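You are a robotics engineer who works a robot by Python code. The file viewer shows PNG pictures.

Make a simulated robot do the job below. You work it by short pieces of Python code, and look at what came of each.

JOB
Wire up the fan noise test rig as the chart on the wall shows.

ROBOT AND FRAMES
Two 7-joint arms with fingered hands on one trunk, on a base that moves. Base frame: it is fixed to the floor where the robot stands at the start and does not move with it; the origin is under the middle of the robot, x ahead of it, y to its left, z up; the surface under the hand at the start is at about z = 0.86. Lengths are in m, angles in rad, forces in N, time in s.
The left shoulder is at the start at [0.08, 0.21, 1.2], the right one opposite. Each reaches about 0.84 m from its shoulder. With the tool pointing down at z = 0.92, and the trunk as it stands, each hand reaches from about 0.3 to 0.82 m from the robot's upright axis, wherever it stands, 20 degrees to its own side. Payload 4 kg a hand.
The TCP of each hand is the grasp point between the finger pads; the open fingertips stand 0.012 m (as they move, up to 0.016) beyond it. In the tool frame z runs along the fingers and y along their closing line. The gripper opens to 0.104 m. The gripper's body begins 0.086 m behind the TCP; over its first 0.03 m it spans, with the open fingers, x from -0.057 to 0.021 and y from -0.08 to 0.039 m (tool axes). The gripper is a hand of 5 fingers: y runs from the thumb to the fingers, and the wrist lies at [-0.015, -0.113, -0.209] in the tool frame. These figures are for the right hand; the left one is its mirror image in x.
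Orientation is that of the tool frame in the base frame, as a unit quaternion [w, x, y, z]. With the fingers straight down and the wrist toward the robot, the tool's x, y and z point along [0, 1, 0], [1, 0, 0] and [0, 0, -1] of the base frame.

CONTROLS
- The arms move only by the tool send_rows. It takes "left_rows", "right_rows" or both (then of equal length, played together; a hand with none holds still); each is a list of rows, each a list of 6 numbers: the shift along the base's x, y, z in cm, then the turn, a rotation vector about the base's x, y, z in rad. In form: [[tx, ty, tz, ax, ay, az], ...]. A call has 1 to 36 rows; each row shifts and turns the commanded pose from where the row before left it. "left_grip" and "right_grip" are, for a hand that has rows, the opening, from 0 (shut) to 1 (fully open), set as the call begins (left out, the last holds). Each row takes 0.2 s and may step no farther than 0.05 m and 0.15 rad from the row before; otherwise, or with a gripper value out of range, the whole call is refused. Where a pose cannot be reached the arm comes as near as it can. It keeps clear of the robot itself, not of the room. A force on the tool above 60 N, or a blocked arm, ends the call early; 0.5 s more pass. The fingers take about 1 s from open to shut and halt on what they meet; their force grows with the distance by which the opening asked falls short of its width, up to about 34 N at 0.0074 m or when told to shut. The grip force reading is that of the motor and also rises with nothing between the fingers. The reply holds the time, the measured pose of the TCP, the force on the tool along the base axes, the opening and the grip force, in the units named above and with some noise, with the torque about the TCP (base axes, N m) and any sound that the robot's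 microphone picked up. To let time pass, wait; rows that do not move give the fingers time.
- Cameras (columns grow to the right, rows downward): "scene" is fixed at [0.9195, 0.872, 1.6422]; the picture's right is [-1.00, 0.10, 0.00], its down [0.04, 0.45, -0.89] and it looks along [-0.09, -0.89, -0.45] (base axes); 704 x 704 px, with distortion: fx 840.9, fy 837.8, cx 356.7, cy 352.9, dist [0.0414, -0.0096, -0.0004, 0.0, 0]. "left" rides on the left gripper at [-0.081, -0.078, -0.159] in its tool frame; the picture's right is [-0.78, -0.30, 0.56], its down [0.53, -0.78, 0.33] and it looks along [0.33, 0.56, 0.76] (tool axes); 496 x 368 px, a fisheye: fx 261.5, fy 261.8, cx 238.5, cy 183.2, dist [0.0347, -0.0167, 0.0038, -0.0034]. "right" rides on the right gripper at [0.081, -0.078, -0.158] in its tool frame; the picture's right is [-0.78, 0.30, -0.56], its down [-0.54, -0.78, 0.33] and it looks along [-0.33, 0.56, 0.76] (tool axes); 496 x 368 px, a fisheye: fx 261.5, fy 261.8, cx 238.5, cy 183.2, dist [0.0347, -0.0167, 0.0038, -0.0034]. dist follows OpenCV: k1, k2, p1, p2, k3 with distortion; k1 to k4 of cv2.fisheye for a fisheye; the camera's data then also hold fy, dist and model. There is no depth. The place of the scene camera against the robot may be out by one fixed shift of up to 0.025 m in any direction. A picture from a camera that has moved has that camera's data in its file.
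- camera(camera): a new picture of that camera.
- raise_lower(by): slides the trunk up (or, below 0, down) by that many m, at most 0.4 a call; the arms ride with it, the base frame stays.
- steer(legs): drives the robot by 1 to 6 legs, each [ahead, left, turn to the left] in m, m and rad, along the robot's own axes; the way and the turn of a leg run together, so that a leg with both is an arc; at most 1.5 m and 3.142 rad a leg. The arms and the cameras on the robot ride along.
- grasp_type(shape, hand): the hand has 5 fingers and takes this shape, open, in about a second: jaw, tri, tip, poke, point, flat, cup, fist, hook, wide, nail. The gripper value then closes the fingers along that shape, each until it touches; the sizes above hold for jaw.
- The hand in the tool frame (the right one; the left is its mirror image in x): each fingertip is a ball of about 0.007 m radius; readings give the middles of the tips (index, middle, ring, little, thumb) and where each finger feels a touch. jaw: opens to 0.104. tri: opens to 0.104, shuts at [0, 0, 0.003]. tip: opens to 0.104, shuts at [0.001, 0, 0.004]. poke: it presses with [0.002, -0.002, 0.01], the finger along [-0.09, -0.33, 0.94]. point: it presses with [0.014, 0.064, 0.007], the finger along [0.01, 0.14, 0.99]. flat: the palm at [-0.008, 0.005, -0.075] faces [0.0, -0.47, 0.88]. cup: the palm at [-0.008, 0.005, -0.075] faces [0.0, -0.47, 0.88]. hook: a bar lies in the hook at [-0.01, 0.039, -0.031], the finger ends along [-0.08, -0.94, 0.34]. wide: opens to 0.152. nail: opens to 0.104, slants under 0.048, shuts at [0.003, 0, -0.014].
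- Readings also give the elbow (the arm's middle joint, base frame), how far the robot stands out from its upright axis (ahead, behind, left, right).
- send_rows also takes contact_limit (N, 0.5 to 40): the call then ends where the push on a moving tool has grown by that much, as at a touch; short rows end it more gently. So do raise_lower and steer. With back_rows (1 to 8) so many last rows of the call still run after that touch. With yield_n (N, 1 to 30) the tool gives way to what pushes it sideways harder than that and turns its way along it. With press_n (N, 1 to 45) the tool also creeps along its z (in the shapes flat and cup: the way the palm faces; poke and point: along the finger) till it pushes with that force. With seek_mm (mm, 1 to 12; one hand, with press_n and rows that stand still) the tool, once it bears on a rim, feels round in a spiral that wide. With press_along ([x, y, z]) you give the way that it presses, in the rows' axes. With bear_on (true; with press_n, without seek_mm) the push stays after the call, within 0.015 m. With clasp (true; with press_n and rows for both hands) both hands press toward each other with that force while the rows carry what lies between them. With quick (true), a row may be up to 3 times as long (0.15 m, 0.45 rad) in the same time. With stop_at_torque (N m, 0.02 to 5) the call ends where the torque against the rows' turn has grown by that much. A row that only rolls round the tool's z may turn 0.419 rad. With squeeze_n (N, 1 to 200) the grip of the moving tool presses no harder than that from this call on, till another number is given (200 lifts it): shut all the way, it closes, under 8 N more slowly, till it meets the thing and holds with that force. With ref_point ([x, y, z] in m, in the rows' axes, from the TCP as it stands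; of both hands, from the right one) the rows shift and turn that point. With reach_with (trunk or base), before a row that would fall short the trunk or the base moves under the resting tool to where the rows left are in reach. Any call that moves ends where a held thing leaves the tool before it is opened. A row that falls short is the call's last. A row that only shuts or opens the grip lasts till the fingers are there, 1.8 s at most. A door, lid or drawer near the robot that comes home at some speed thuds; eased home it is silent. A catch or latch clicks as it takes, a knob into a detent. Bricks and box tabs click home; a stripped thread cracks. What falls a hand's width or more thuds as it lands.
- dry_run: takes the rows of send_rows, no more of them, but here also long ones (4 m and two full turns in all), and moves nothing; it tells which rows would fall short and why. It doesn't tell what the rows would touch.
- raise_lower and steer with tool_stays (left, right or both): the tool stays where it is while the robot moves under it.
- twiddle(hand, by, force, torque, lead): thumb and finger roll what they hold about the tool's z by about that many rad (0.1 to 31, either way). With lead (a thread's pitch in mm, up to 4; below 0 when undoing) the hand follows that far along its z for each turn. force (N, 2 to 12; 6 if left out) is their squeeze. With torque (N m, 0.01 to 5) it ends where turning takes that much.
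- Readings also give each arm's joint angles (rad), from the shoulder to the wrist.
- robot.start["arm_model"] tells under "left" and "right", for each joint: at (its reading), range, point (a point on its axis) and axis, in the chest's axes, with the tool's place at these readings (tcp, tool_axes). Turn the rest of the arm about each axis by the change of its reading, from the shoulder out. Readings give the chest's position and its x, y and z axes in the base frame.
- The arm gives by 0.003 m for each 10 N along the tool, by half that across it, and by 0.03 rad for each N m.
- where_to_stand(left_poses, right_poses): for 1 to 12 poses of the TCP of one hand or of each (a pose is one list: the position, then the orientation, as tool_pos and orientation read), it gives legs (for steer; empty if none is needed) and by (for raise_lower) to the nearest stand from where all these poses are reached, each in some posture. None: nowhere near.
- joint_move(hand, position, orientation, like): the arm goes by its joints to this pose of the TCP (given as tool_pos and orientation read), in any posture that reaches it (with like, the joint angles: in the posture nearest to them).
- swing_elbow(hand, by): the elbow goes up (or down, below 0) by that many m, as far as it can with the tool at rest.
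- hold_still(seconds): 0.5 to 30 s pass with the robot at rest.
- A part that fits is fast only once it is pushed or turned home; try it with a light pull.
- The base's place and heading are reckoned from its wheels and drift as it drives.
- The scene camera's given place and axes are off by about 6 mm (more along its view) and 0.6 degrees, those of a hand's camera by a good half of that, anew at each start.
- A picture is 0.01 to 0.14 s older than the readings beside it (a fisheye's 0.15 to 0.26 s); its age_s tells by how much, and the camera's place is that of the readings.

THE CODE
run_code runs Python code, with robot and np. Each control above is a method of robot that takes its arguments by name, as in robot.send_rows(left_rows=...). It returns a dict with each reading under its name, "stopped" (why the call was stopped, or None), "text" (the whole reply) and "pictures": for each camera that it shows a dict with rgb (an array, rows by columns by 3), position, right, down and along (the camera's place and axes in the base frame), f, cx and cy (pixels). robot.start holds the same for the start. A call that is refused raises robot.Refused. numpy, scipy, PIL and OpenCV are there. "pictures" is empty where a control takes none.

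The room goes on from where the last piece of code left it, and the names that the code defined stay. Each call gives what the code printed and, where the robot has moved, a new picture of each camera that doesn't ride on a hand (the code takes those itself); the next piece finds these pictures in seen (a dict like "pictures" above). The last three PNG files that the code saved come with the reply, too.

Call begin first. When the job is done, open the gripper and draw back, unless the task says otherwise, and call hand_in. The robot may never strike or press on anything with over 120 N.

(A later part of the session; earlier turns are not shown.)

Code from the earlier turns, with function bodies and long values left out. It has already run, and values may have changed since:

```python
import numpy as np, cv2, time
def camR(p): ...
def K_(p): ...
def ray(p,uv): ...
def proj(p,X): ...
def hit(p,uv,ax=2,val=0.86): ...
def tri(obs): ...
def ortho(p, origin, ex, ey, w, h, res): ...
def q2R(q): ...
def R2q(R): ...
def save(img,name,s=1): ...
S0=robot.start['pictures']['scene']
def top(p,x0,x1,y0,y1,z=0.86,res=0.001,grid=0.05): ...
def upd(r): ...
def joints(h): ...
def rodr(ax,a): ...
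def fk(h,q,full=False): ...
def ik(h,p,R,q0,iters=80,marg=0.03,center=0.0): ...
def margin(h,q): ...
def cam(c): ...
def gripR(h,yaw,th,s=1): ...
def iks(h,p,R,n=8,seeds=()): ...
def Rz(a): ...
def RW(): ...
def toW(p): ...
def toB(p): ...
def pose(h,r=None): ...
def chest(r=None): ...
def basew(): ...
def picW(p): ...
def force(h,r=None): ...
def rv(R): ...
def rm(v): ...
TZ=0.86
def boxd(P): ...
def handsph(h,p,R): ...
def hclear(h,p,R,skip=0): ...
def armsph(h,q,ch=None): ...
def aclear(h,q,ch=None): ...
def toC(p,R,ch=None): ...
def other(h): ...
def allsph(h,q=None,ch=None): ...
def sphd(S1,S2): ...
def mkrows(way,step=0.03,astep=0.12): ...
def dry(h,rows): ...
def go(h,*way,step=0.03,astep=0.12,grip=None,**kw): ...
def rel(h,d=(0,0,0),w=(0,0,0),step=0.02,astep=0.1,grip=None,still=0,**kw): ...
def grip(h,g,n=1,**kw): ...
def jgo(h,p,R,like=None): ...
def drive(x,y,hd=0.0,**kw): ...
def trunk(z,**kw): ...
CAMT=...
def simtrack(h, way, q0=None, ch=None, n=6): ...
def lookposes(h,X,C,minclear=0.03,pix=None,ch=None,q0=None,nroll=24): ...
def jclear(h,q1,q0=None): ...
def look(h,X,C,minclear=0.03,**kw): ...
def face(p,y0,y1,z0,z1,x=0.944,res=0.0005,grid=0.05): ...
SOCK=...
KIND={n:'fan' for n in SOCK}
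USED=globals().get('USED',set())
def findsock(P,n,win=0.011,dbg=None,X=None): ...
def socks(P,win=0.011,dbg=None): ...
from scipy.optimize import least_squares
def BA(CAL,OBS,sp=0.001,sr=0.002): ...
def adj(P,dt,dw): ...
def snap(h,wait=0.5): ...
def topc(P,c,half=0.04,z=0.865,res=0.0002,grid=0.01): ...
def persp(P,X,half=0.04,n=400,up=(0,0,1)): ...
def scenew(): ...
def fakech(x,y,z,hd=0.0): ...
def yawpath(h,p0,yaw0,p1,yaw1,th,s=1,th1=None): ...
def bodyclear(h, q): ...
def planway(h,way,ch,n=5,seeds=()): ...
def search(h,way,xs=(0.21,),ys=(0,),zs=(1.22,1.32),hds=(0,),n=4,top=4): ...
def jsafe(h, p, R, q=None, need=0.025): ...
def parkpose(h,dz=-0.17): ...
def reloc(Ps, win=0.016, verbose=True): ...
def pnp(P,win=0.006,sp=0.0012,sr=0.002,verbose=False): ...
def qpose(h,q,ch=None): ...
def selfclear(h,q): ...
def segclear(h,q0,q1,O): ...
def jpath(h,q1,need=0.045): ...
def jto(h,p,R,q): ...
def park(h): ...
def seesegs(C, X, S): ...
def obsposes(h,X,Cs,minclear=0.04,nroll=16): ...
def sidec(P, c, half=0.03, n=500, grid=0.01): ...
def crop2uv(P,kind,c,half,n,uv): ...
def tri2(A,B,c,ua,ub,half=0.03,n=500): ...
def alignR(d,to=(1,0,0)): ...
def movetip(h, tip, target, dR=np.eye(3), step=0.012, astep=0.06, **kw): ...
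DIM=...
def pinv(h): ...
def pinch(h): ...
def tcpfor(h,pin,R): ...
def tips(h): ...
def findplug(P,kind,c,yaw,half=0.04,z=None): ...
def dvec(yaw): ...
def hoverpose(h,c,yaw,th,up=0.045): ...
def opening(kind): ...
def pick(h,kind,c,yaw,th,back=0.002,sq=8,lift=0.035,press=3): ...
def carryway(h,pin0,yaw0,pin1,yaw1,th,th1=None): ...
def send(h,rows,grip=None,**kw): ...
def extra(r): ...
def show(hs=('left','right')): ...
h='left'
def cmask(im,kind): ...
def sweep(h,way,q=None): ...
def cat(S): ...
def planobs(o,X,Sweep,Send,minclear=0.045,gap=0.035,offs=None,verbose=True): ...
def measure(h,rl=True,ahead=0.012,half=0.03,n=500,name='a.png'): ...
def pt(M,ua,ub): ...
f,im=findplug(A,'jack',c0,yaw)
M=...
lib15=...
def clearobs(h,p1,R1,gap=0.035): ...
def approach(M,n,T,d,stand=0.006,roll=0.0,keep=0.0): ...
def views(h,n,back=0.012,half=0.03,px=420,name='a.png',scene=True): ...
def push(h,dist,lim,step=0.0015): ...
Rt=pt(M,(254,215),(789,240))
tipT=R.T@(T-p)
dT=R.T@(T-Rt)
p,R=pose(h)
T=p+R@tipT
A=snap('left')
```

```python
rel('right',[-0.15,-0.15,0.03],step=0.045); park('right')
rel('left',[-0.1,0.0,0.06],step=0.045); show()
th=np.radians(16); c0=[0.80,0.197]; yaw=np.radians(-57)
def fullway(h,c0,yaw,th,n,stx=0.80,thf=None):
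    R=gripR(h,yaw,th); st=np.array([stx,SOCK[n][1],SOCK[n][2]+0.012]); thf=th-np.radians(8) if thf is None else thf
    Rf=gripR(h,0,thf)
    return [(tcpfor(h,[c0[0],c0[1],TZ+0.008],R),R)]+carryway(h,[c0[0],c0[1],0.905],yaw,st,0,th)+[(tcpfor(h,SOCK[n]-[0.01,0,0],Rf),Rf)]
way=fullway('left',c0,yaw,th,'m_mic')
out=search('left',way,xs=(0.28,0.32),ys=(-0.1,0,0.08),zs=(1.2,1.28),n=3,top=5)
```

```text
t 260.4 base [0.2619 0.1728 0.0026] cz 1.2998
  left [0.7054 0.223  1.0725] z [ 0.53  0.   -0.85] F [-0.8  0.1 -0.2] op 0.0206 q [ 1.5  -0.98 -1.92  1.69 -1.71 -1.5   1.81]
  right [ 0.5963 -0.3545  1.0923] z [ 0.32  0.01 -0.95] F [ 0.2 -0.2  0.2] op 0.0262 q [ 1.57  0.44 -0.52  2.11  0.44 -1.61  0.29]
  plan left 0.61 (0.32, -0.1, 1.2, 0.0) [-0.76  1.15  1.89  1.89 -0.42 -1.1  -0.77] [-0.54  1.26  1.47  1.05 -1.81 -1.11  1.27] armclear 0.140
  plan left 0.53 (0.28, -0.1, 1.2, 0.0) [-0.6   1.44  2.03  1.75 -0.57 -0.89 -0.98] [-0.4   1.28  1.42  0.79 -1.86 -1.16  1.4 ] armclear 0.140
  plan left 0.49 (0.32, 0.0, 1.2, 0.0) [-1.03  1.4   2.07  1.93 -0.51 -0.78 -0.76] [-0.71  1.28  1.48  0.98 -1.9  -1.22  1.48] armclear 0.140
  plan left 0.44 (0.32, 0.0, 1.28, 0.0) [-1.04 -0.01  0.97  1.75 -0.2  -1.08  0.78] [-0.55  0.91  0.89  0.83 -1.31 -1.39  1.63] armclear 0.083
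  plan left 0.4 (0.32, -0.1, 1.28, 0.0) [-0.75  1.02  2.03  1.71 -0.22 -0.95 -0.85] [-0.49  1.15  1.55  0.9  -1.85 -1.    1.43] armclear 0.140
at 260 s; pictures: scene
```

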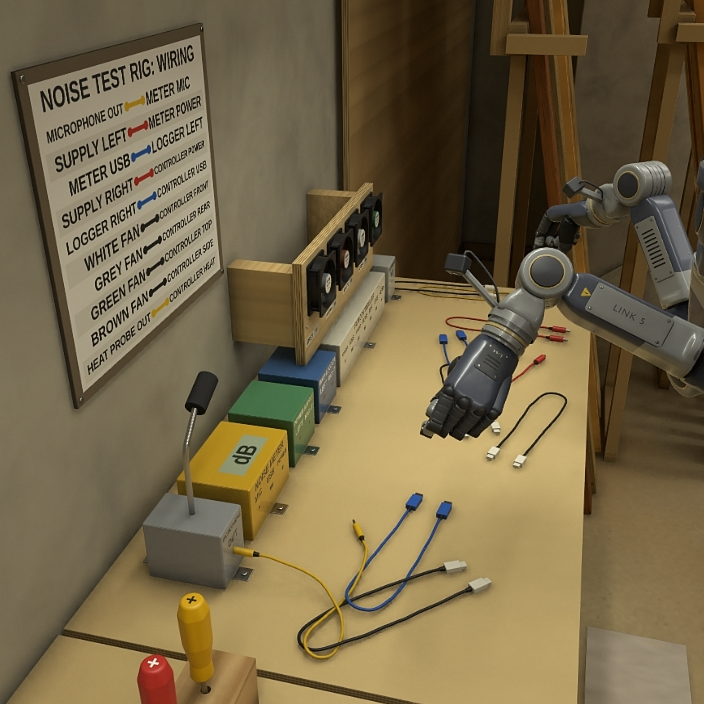

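```python
lib16=r'''
def seedq(h,yaw):
    a=np.degrees(yaw)*(1 if h=='right' else -1)
    T=np.array([[0.0,0.85,-0.7,0.9,-0.3,-1.5,2.3],[0.9,0.75,-1.3,1.5,0.35,-1.1,1.2],[1.4,0.9,-1.6,1.7,1.1,-0.9,0.1],[1.05,1.0,-1.7,1.25,1.8,-1.55,-1.2]])
    return np.array([np.interp(a,[0,55,105,180],T[:,j]) for j in range(7)])
def track(h,way,q,ch):
    m=9;c=9;q2=9
    for (p0,R0),(p1,R1) in zip(way[:-1],way[1:]):
        w=rv(R1@R0.T); k=max(1,int(np.ceil(max(np.linalg.norm(p1-p0)/0.06,np.linalg.norm(w)/0.25))))
        for t in np.linspace(0,1,k+1)[1:]:
            q,e=ik(h,*toC(p0+(p1-p0)*t,rm(w*t)@R0,ch),q,iters=14,center=0.1)
            if e>2e-3: return -1,c,q,q2
            m=min(m,margin(h,q)); c=min(c,aclear(h,q,ch),selfclear(h,q)+0.02); q2=min(q2,q[1])
    return m,c,q,q2
def legok(x,y): return min(np.hypot(x-0.56,y-0.42),np.hypot(x-0.57,y+0.725))>0.40
def search2(h,way,yaw,xs,ys,zs,hds=(0,),top=3):
    out=[]
    for x in xs:
      for y in ys:
        if not legok(x,y): continue
        for z in zs:
          for hd in hds:
            ch=fakech(x,y,z,hd); q,e=ik(h,*toC(*way[0],ch),seedq(h,yaw-hd),iters=60,center=0.1)
            if e>1e-3: continue
            m,c,q1,q2=track(h,way,q,ch); m=min(m,margin(h,q))
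            if m>0 and c>0.04: out.append((min(m,0.45,q2*0.6),(x,y,z,hd),q,q1,m,q2,c))
    out.sort(key=lambda t:-t[0])
    for o in out[:top]: print('  plan',h,'%.2f'%o[0],tuple(round(float(v),3) for v in o[1]),o[2].round(2),o[3].round(2),'m %.2f q2 %.2f c %.3f'%o[4:])
    if not out: print('  no plan',h)
    return out
def fullway(h,c0,yaw,th,n,stx=0.80,thf=None,via=()):
    R=gripR(h,yaw,th); st=np.array([stx,SOCK[n][1],SOCK[n][2]+0.012]); thf=th-np.radians(8) if thf is None else thf
    Rf=gripR(h,0,thf)
    return [(tcpfor(h,[c0[0],c0[1],TZ+0.008],R),R)]+carryway(h,[c0[0],c0[1],0.905],yaw,st,0,th)+[(tcpfor(h,SOCK[n]-[0.008,0,0],Rf),Rf)]
'''
open('lib16.py','w').write(lib16); exec(lib16)
out=search2('left',way,yaw,xs=(0.28,0.32),ys=(-0.15,-0.08,0,0.08),zs=(1.24,1.3,1.36),top=6)
```

```text
plan left 0.26 (0.28, -0.15, 1.24, 0.0) [ 1.35  0.6  -1.37  1.61  0.37 -1.06  0.78] [ 0.35  1.04 -0.79  0.7  -0.   -1.54  1.76] m 0.26 q2 0.57 c 0.071
  plan left 0.26 (0.28, -0.15, 1.3, 0.0) [ 1.37  0.52 -1.42  1.46  0.32 -0.88  0.76] [ 0.29  1.   -0.77  0.52 -0.03 -1.37  1.82] m 0.43 q2 0.43 c 0.084
  plan left 0.24 (0.32, -0.15, 1.24, 0.0) [ 1.59  0.53 -1.51  1.74  0.36 -1.07  0.72] [ 0.45  0.9  -0.8   0.97 -0.06 -1.65  1.73] m 0.24 q2 0.43 c 0.052
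  plan left 0.24 (0.28, -0.08, 1.3, 0.0) [ 1.28  0.44 -1.47  1.54  0.12 -0.96  0.95] [ 0.15  0.98 -0.73  0.54 -0.06 -1.46  1.91] m 0.31 q2 0.40 c 0.072
  plan left 0.20 (0.32, -0.15, 1.3, 0.0) [ 1.64  0.53 -1.66  1.59  0.32 -0.87  0.77] [ 0.44  0.86 -0.85  0.83 -0.05 -1.5   1.82] m 0.23 q2 0.34 c 0.065
  plan left 0.20 (0.32, -0.08, 1.3, 0.0) [ 1.55  0.53 -1.81  1.67  0.12 -0.94  1.08] [ 0.29  0.85 -0.83  0.84 -0.07 -1.59  1.92] m 0.28 q2 0.33 c 0.061
at 260 s; pictures: none, as the robot has not moved
```

```python
def tohover(h,c0,yaw,th,q=None,up=0.045):
    hp,hR=hoverpose(h,c0,yaw,th,up); q=seedq(h,yaw-basew()[2]) if q is None else q
    jto(h,hp+[-0.02,0,0.10],hR,q); go(h,(hp,hR),step=0.035)
drive(0.28,-0.11); trunk(1.29)
tohover('left',c0,yaw,th,out[1][2]); show()
A=snap(h); reloc([A]); f,im=findplug(A,'jack',c0,yaw); save(im,'a.png')
```

```text
Traceback (most recent call last):
  File "code44", line 5, in <module>
    tohover('left',c0,yaw,th,out[1][2]); show()
    ~~~~~~~^^^^^^^^^^^^^^^^^^^^^^^^^^^^
  File "code44", line 3, in tohover
    jto(h,hp+[-0.02,0,0.10],hR,q); go(h,(hp,hR),step=0.035)
    ~~~^^^^^^^^^^^^^^^^^^^^^^^^^^
AssertionError: ('tight', np.float64(-0.10734793580575507), np.float64(0.13075727555130312))
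at 264 s; pictures: scene
```

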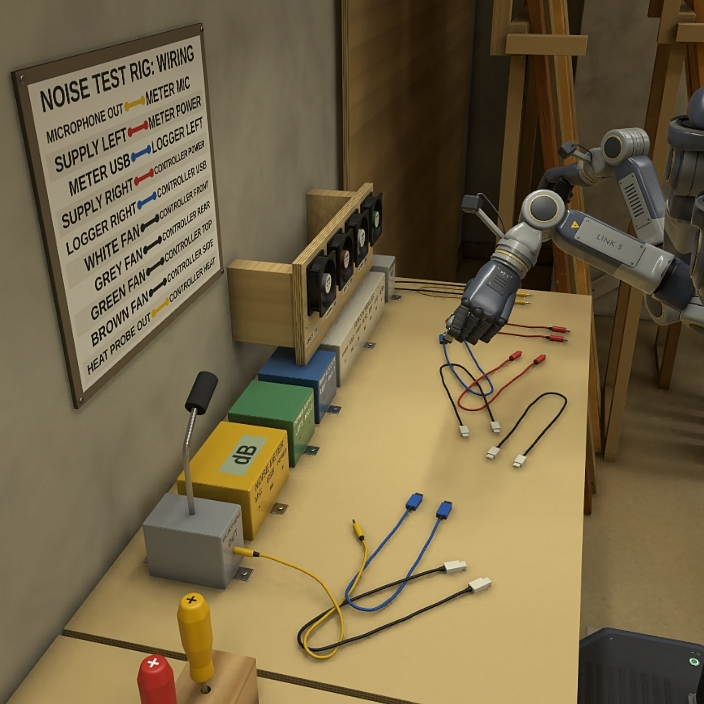

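```python
go('left',([0.72,0.25,1.06],gripR('left',-0.9,th)),step=0.04); show('left'); print(selfclear('left',joints('left')))
tohover('left',c0,yaw,th,out[1][2]); show()
A=snap(h); reloc([A]); f,im=findplug(A,'jack',c0,yaw); save(im,'a.png')
```

```text
[left hand out of reach, approached as far as the arm can: row 5 (row 5: joint 1 at its end (1 is at the shoulder); short by 0.006 m and 0.017 rad)]
   SHORT left 0.1217 0.375
t 266.3 base [ 0.2748 -0.1078  0.0096] cz 1.2913
  left [0.7217 0.1283 1.06  ] z [ 0.34 -0.17 -0.92] F [-0.7 -0.5 -0.4] op 0.0207 q [ 1.84 -1.05 -1.6   2.22 -0.96 -1.15  0.3 ]
-0.043205322116631376
Traceback (most recent call last):
  File "code45", line 2, in <module>
    tohover('left',c0,yaw,th,out[1][2]); show()
    ~~~~~~~^^^^^^^^^^^^^^^^^^^^^^^^^^^^
  File "code44", line 3, in tohover
    jto(h,hp+[-0.02,0,0.10],hR,q); go(h,(hp,hR),step=0.035)
    ~~~^^^^^^^^^^^^^^^^^^^^^^^^^^
AssertionError: ('tight', np.float64(-0.023205322116631375), np.float64(0.13085901530467015))
at 266 s; pictures: scene
```

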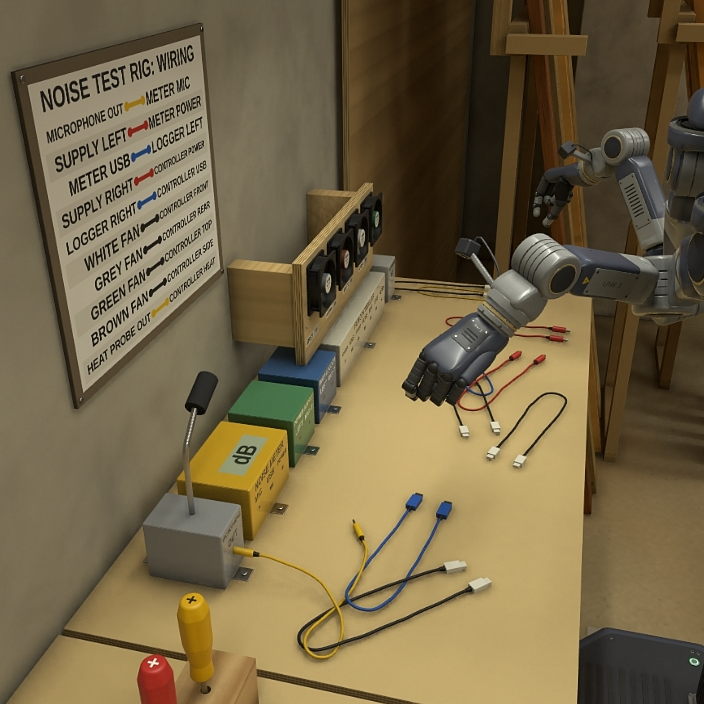

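```python
trunk(1.42)
q0=joints('left'); q1=np.array([1.45,0.6,-1.3,1.85,0.35,-1.2,0.6])
print(jclear('left',q1),[qpose('left',q0+(q1-q0)*t)[0].round(2) for t in (0.25,0.5,0.75,1)])
for t in (0.25,0.5,0.75,1):
    q=q0+(q1-q0)*t; jgo('left',*qpose('left',q),q); print(q.round(2),joints('left').round(2))
trunk(1.29); show('left')
```

```text
(np.float64(0.16290651684896557), np.float64(0.12492354152707727)) [array([0.74, 0.13, 1.13]), array([0.74, 0.15, 1.09]), array([0.75, 0.21, 1.07]), array([0.77, 0.27, 1.11])]
[ 1.74 -0.64 -1.52  2.13 -0.63 -1.16  0.38] [ 1.72 -0.65 -1.5   2.13 -0.63 -1.15  0.37]
[ 1.64 -0.23 -1.45  2.04 -0.3  -1.18  0.45] [ 1.62 -0.21 -1.44  2.05 -0.29 -1.19  0.47]
[ 1.55  0.19 -1.37  1.94  0.02 -1.19  0.52] [ 1.51  0.14 -1.3   1.95  0.02 -1.19  0.46]
[ 1.45  0.6  -1.3   1.85  0.35 -1.2   0.6 ] [ 1.43  0.55 -1.24  1.86  0.34 -1.22  0.55]
t 276.1 base [ 0.2748 -0.1078  0.0096] cz 1.2923
  left [0.7725 0.2723 0.9782] z [ 0.2  -0.09 -0.97] F [ 0.3 -0.5  0.4] op 0.0207 q [ 1.44  0.55 -1.25  1.85  0.34 -1.21  0.54]
at 276 s; pictures: scene
```

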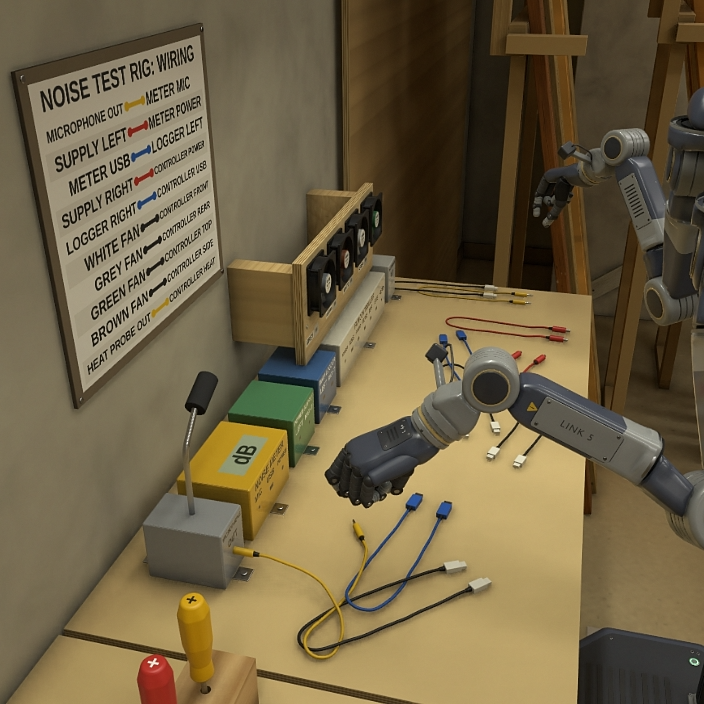

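```python
go(h,hoverpose(h,c0,yaw,th),step=0.035); show(h)
A=snap(h); reloc([A]); f,im=findplug(A,'jack',c0,yaw); save(im,'a.png')
cen,yw=f; way=fullway(h,cen,yw,th,'m_mic',stx=0.81)
print(dry(h,mkrows([pose(h)]+way,0.05,0.15))['text'][:200])
Sw=sweep(h,[pose(h)]+way[:-1]); o=planobs('right',np.array([0.83,0.2215,0.912]),cat(Sw),Sw[-1])
```

```text
t 278.0 base [ 0.2748 -0.1078  0.0096] cz 1.2899
  left [0.7737 0.2128 0.889 ] z [ 0.15 -0.23 -0.96] F [ 0.1 -0.5  0.1] op 0.0207 q [ 1.42  0.35 -1.32  1.71  0.21 -1.11  0.65]
reloc n=4 [ 3.3 -3.3  0.2 -3.3] rms px 0.15
   plug jack [0.8008 0.1988] yaw -59.0 len 28.8 wid 11.4
every row is in reach
left fingertips at the last pose, as now bent (base frame): [[0.957, -0.07, 0.901], [0.934, -0.085, 0.932], [0.917, -0.082, 0.938], [0.905, -0.079, 0.943], [0.944, -0.103, 0.902]
  obs 16 4.48 [0.7088 0.073  1.0029] [-0.38  0.85  0.37] [-0.1   0.65 -0.55  0.89  1.65 -1.4   1.44] (0.02, 0.28, 0.11) (130, 55)
at 279 s; pictures: scene, a.png
```

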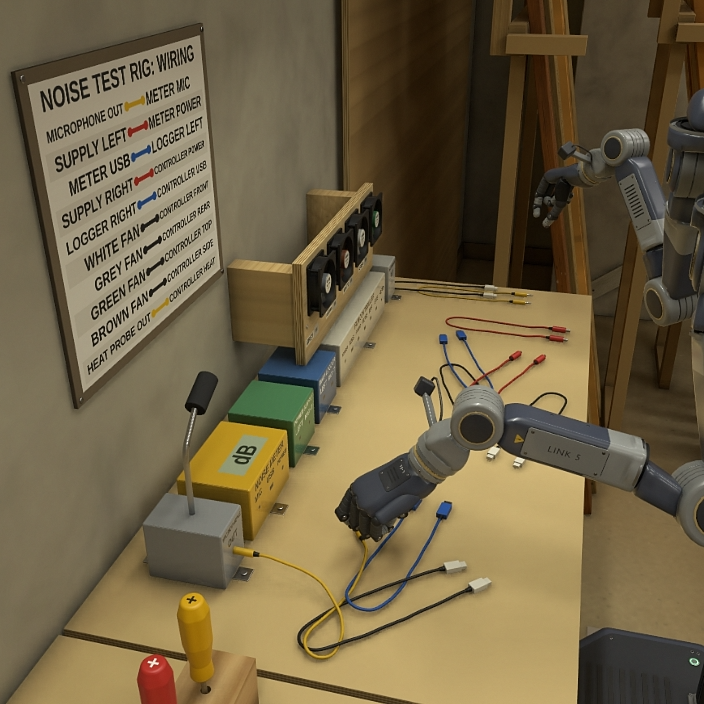

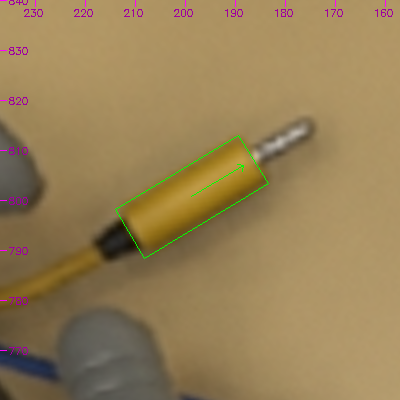

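```python
lib17=r'''
def nsock(o,p,R):
    Rc=R@CAMT[o][1]; P=dict(model='fisheye',f=261.5,fy=261.8,cx=238.5,cy=183.2,dist=np.array([0.0347,-0.0167,0.0038,-0.0034]),right=Rc[:,0],down=Rc[:,1],along=Rc[:,2],position=p+R@CAMT[o][0])
    X=np.array([SOCK[n] for n in SOCK if n not in USED]); uv=proj(P,X); v=X-P['position']; d=np.linalg.norm(v,axis=1)
    u=uv[:,0] if o=='right' else 490-uv[:,0]
    return int(((uv[:,0]>15)&(uv[:,0]<480)&(uv[:,1]>15)&(uv[:,1]<352)&((u<205)|(uv[:,1]<125))&(v[:,0]/d>0.38)&(d<0.5)).sum())
_planobs=planobs if '_planobs' not in globals() else _planobs
def planobs(o,X,Sweep,Send,**kw):
    out=_planobs(o,X,Sweep,Send,verbose=False,**kw); out=[(a[0]-0.5*min(nsock(o,a[1],a[2]),2),)+a[1:] for a in out]; out.sort(key=lambda t:t[0])
    for a in out[:1]: print('  obs',len(out),round(a[0],2),a[1],a[2][:,2].round(2),a[3].round(2),a[4],a[5],'socks',nsock(o,a[1],a[2]))
    return out
'''
open('lib17.py','w').write(lib17); exec(lib17)
o=planobs('right',np.array([0.83,0.2215,0.912]),cat(Sw),Sw[-1])
_,p,R,q,_,_=o[0]; jto('right',p,R,q)
if pick(h,'jack',cen,yw,th):
    go(h,*way[2:-1],step=0.025,astep=0.13); M=measure(h); show()
```

```text
obs 16 3.54 [0.6967 0.0543 0.9847] [-0.42  0.89  0.18] [-0.09  0.69 -0.55  0.93  1.46 -1.56  1.69] (0.02, 0.28, 0.11) (60, 90) socks 2
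   [stopped in row 5 (left hand): contact]
   touch [(-1.2, 7.1, -9.8), None, None, None, (-1.0, -7.6, -10.7)] op 0.0075 gf 4.1 F [-0.  -0.   2.8] pinch [0.7996 0.2014 0.8671] 
   touch [(-3.1, 3.0, -12.3), None, None, None, (-1.4, -6.6, -12.9)] op 0.0042 gf 3.8 F [-0.1  0.3 -0.6] pinch [0.7998 0.2011 0.9029] 
   touch [(-1.9, 2.2, -10.9), None, None, None, (-3.1, -7.5, -12.5)] op 0.0041 gf 4.1 F [-0.1  0.1 -0.5] pinch [0.809  0.2213 0.9108] 
reloc n=3 [-1.9  0.1  0.1  0.4] rms px 0.18
   sockets seen 3 0 c [0.8189 0.2216 0.908 ]
t 294.5 base [ 0.2762 -0.111   0.0067] cz 1.2897
  left [0.8081 0.2237 0.8962] z [ 0.28  0.01 -0.96] F [-0.1  0.1 -0.5] op 0.0041 q [ 0.67  0.53 -0.98  1.44 -0.27 -1.67  1.87]
  right [0.6932 0.0536 0.9833] z [-0.42  0.89  0.19] F [-0.2 -0.5 -0.1] op 0.0262 q [-0.09  0.67 -0.54  0.96  1.45 -1.56  1.69]
at 296 s; pictures: scene, a.png
```

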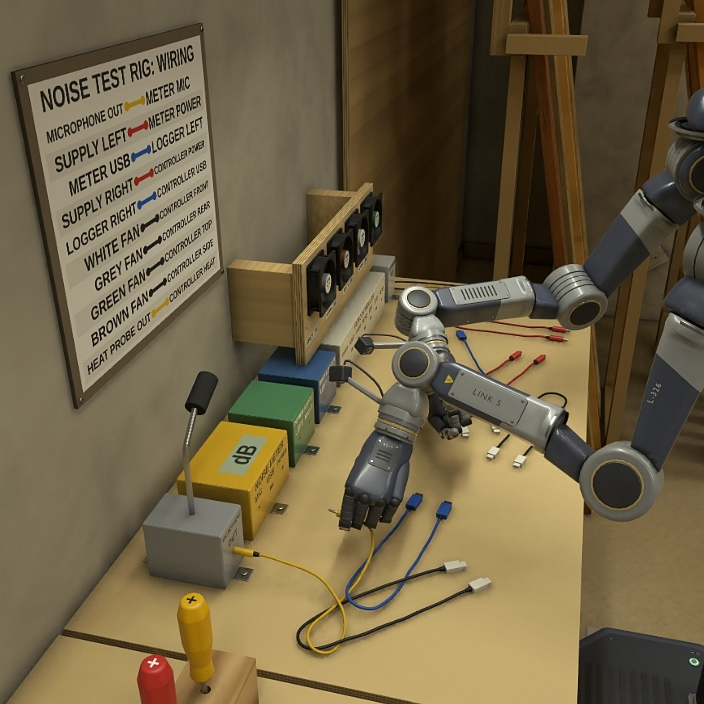

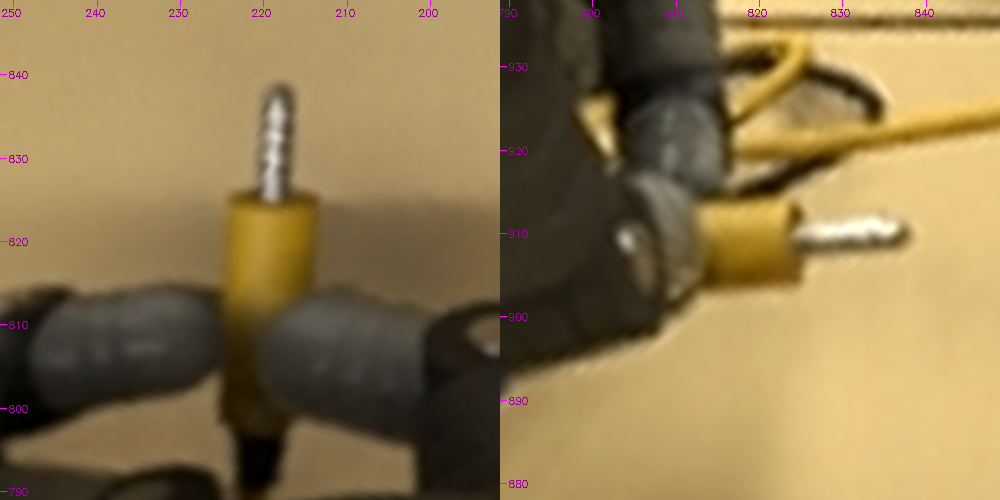

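```python
T=pt(M,(279,84),(911,232)); Rt=pt(M,(273,200),(797,238))
if approach(M,'m_mic',T,T-Rt):
    V=views(h,'m_mic',name='a.png')
    m,r=push(h,0.016,4)
    V=views(h,'m_mic',name='b.png')
```

```text
pt [0.8387 0.2162 0.9123] [array([-0.3,  0.2]), array([-0.2, -0.1])]
   pt [0.8251 0.2174 0.911 ] [array([-0.2,  0.1]), array([-0.1, -0.1])]
   pitch 5.1 yaw -5.3 new tilt 11.0 clear 0.022
   observer aside 0.00 gap 0.062
   arrival error [ 1.6 -0.2  1.4]
   [stopped in row 11 (left hand): contact]
   moved [12.2 -2.4 -0.1]
   touch [(0.5, 1.7, -8.6), None, None, None, (-1.0, -6.7, -8.7)] op 0.003 gf 8.1 F [-3.2  0.2  0.3] pinch [0.9156 0.2217 0.9033]
at 304 s; pictures: scene, a.png, b.png
```

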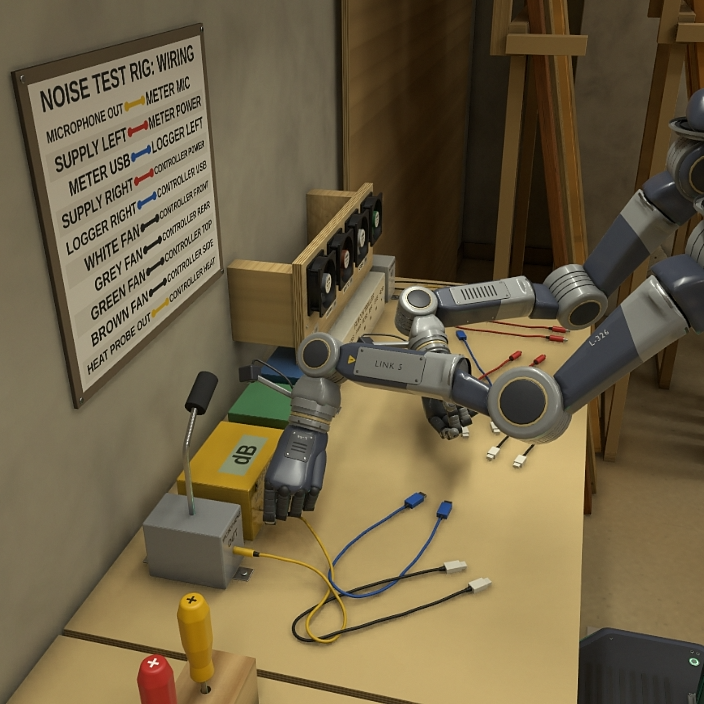

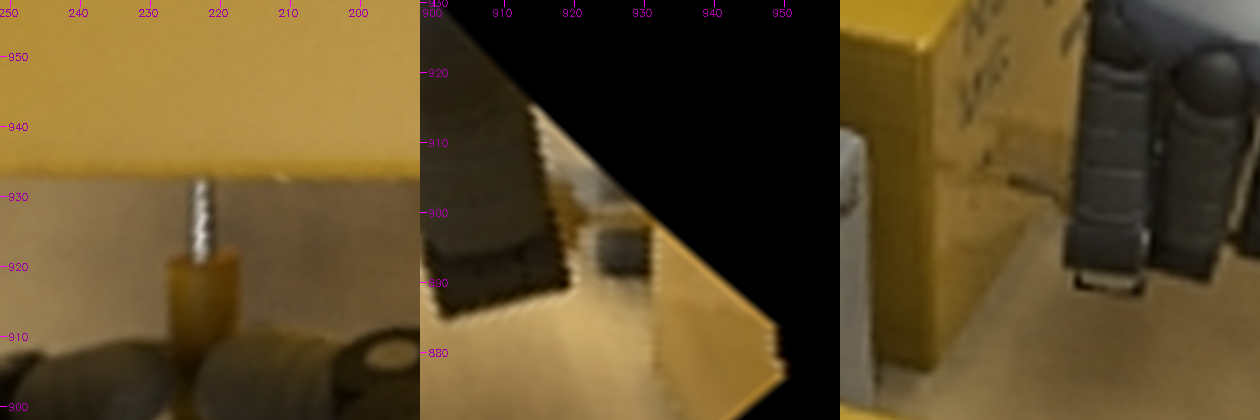

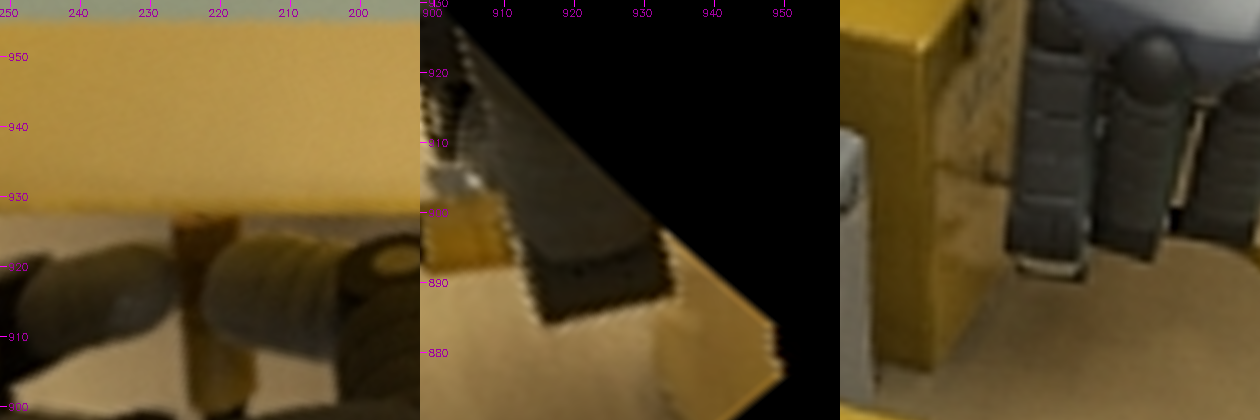

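```python
rel(h,[-0.008,0,0],step=0.003); tips(h)
A=snap(h); B=snap('right',0); S=scenew()
# scene camera: register on sockets of the first, empty picture
def picW0(p):
    q=dict(p); R0=Rz(0.335); q['position']=R0@p['position']; R=R0@camR(p); U,_,Vt=np.linalg.svd(R); q['right'],q['down'],q['along']=(U@Vt).T; return q
SC=picW0(S0)
save(face(SC,-0.7,0.4,0.85,1.03,x=0.94,res=0.0007),'b.png')
c=SOCK['m_mic']-[0.012,0,0]
save(np.hstack([topc(A,c,0.03,z=c[2],res=0.06/420),sidec(B,c,0.03,420),cv2.resize(S['rgb'][490:530,245:285],(420,420),interpolation=cv2.INTER_CUBIC)]),'a.png')
```

```text
touch [(-0.9, 1.6, -9.4), None, None, None, (-3.1, -6.2, -10.7)] op 0.0039 gf 3.2 F [-0.3 -0.6  0.2] pinch [0.9094 0.2236 0.9021]
at 309 s; pictures: scene, b.png, a.png
```

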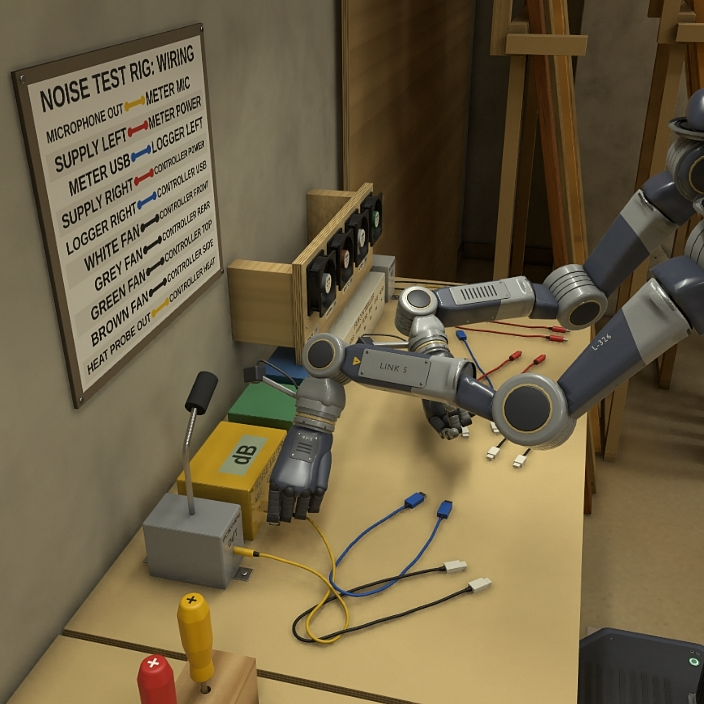

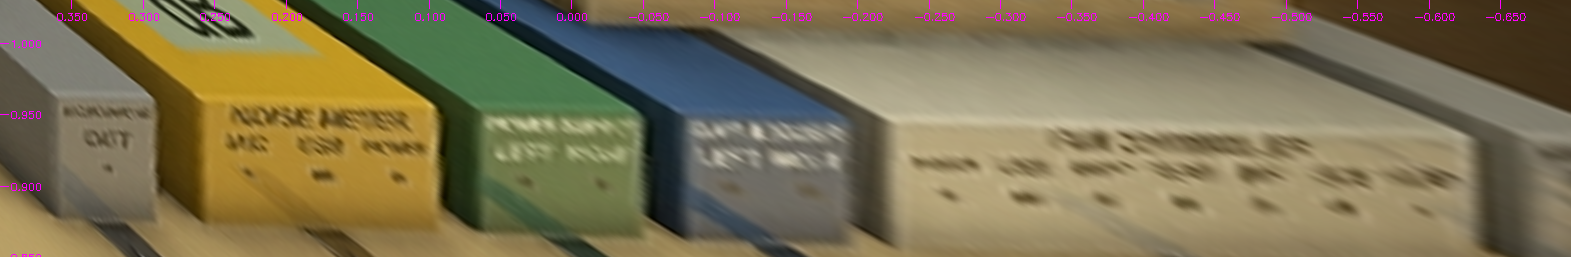

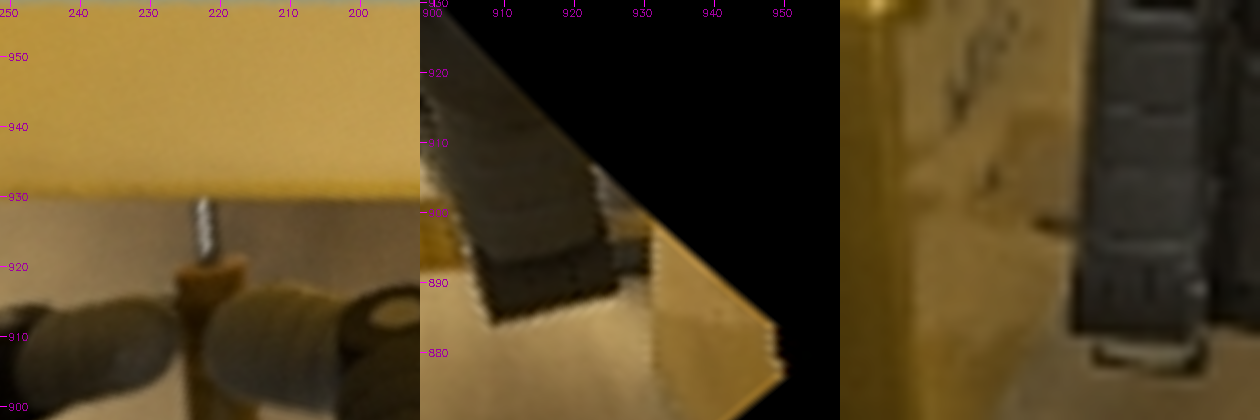

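```python
names=['mic_out','m_mic','m_usb','m_pow','s_left','s_right','l_right','c_pow','c_usb','c_front','c_rear','c_top','c_side','c_heat']
cp=[(109,168),(249,173),(322,175),(400,177.5),(524,181),(602,184),(808,190),(949,194.5),(1026,197),(1107,200),(1186,202.5),(1264,205),(1345,207.5),(1422,210)]
uv=proj(SC,[[0.94,0.4-u*0.0007,1.03-v*0.0007] for u,v in cp]); X=np.array([SOCK[n] for n in names])
s=least_squares(lambda x:np.r_[((proj(adj(SC,x[:3],x[3:]),X)-uv)/0.2).ravel(),x[:3]/0.015,x[3:]/0.012],np.zeros(6)); print(s.x,np.abs(s.fun[:-6]).max()*0.2)
SCAL=adj(SC,s.x[:3],s.x[3:])
def scenew():
    P=dict(SCAL); P['rgb']=cam('scene')['rgb']; return P
rel(h,[-0.02,0,0],step=0.007); tips(h)
A=snap(h); A,n=pnp(A,verbose=True); S=scenew(); c=pinch(h)+[0.012,0,-0.004]
M=dict(A=A,B=S,c=c,half=0.03,n=500,h=h)
save(np.hstack([topc(A,c,0.03,z=c[2],res=0.06/500),sidec(S,c)]),'a.png')
```

```text
[ 0.0176 -0.0072  0.0003 -0.0077 -0.0151 -0.0129] 0.4485220929080356
   touch [(0.2, 2.2, -8.2), None, None, None, (-2.7, -7.2, -10.2)] op 0.0039 gf 3.9 F [ 0.3  0.  -0.6] pinch [0.8888 0.2235 0.9015]
at 310 s; pictures: scene, a.png
```

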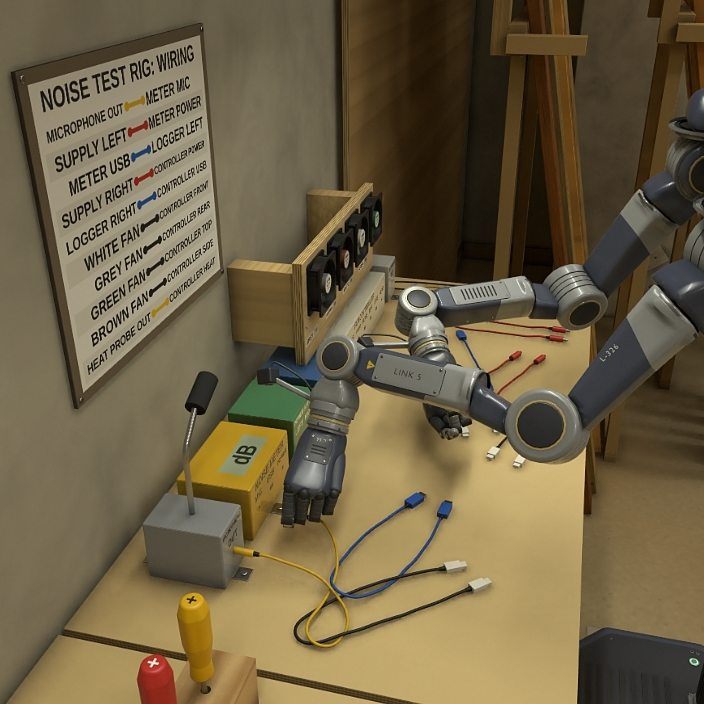

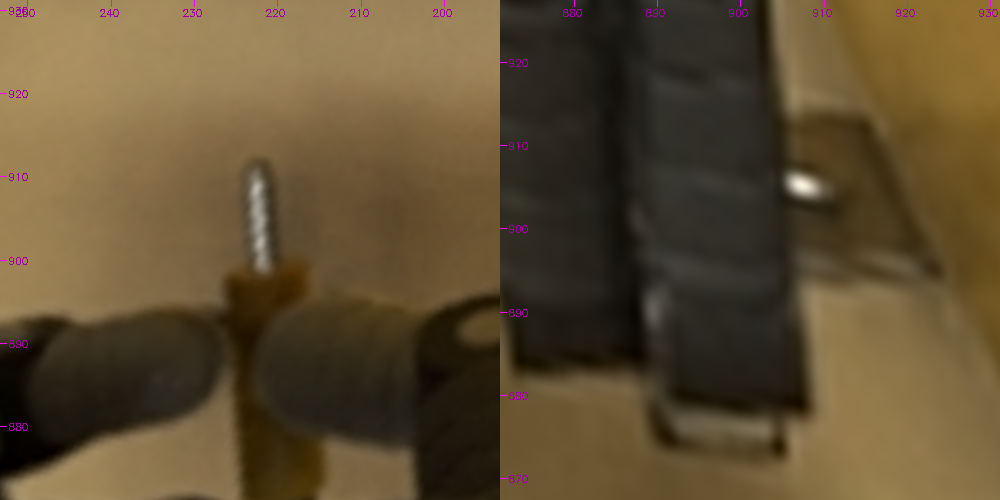

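```python
print(proj(SCAL,SOCK['m_mic']))
S2=dict(SCAL); S2['position']=SCAL['position']-[0.02,0,0]
ua=crop2uv(A,'top',c,0.03,500,(257,158))
print(tri([(A,ua),(S2,np.array([263.3,510.6]))]))
B=snap('right',0); M=dict(A=A,B=B,c=c,half=0.03,n=500,h=h)
save(np.hstack([topc(A,c,0.03,z=c[2],res=0.06/500),sidec(B,c),cv2.resize(B['rgb'],(674,500))]),'a.png')
```

```text
[[259.2704 506.3258]]
(array([0.9126, 0.2235, 0.8958]), [array([ 0.8, -0.7]), array([ 0.5, -0. ])])
at 310 s; pictures: a.png
```

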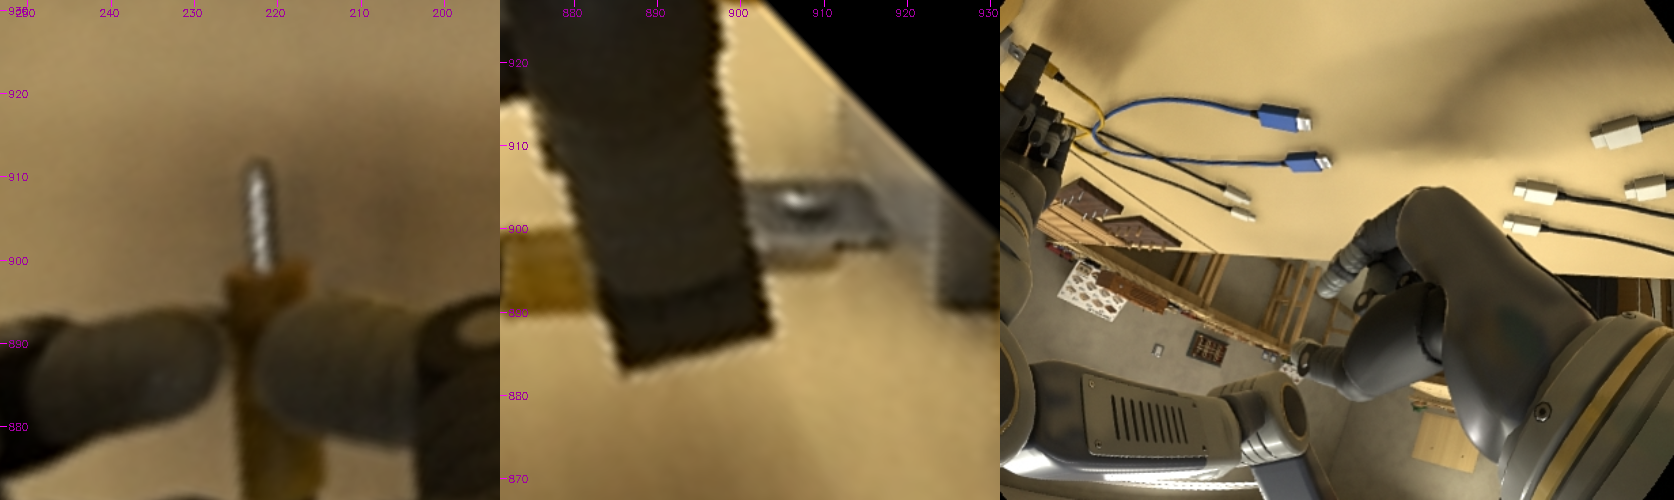

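```python
T=np.array([0.9125,0.2232,0.8963])
movetip(h,T,SOCK['m_mic']-[0.004,0,0],rm([0,np.radians(2),np.radians(-2.5)]),step=0.008); tips(h)
upd(robot.hold_still(seconds=0.5)); S=scenew(); c=SOCK['m_mic']-[0.006,0,0]
im=sidec(S,c,0.02,500); save(im,'a.png')
```

```text
touch [(1.3, 3.1, -6.9), None, None, None, (-1.4, -7.3, -7.9)] op 0.0033 gf 3.8 F [-0.3  1.2 -0.3] pinch [0.9126 0.223  0.9059]
at 313 s; pictures: scene, a.png
```

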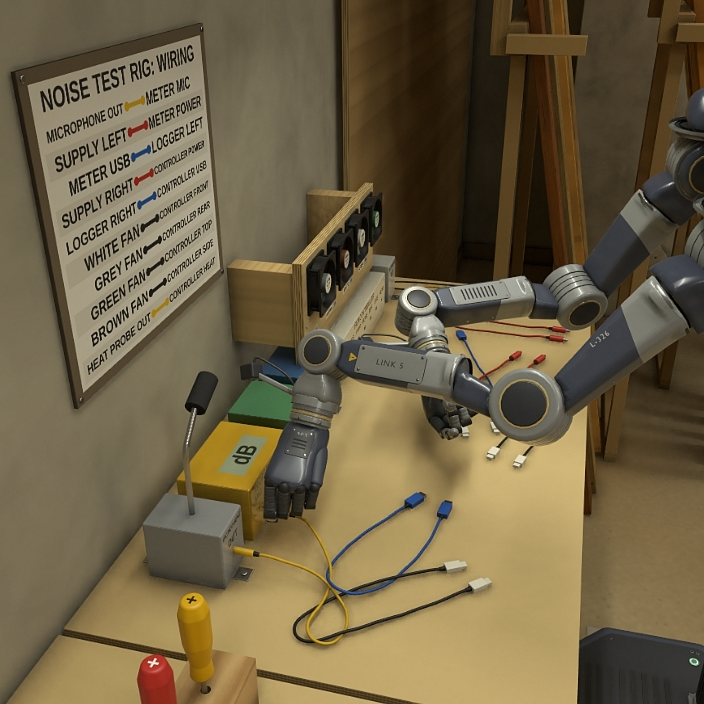

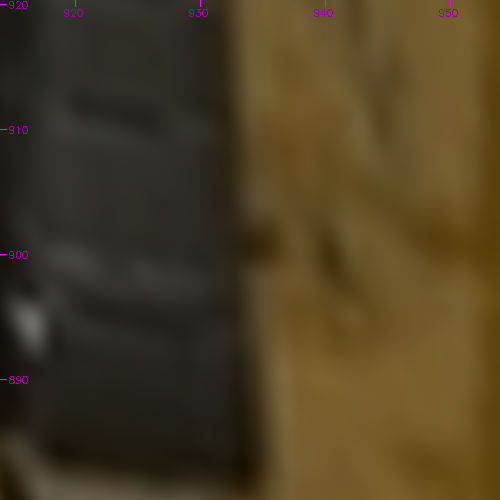

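```python
p0=pose(h)[0]; r=rel(h,[0.012,0,-0.0005],step=0.001,contact_limit=3); print(pose(h)[0]-p0); tips(h)
V=views(h,'m_mic',name='b.png')
```

```text
[stopped in row 3 (left hand): the held thing left the tool; the commanded pose is now the measured one]
[0.0022 0.0004 0.002 ]
   touch None op 0.0 gf 4.8 F [-0.1 -0.6  0.5] pinch [0.9133 0.2239 0.9079]
at 315 s; pictures: scene, b.png
```

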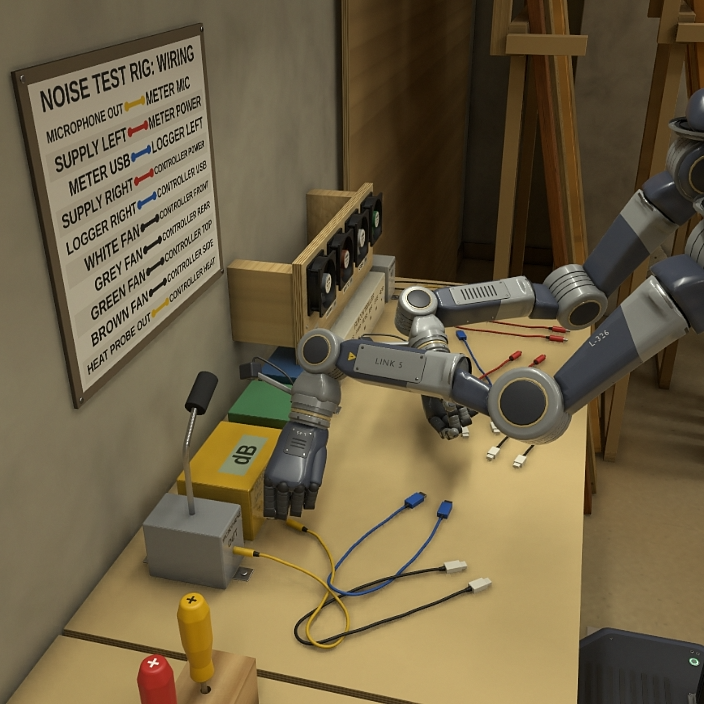

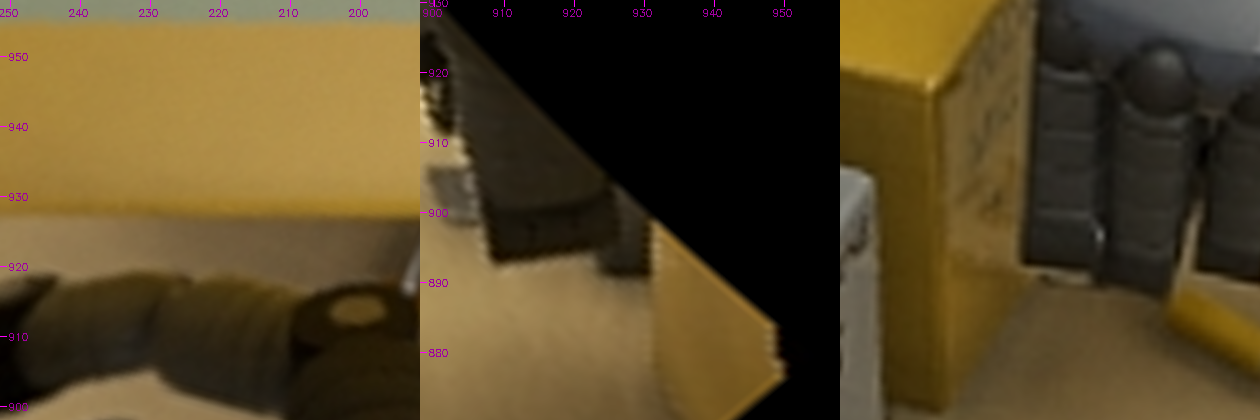

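```python
rel(h,[-0.05,-0.01,0.02],step=0.02,grip=0.2); A=snap(h); print(pinch(h))
c0=hit(SCAL,[[295,524]],2,0.865)[0]; print(c0)
f,im=findplug(A,'jack',c0[:2],np.radians(-30),half=0.05); save(im,'a.png')
```

```text
[0.8648 0.2147 0.9269]
[0.8933 0.2046 0.865 ]
   plug jack [0.889 0.209] yaw -21.5 len 29.4 wid 11.4
at 317 s; pictures: scene, a.png
```

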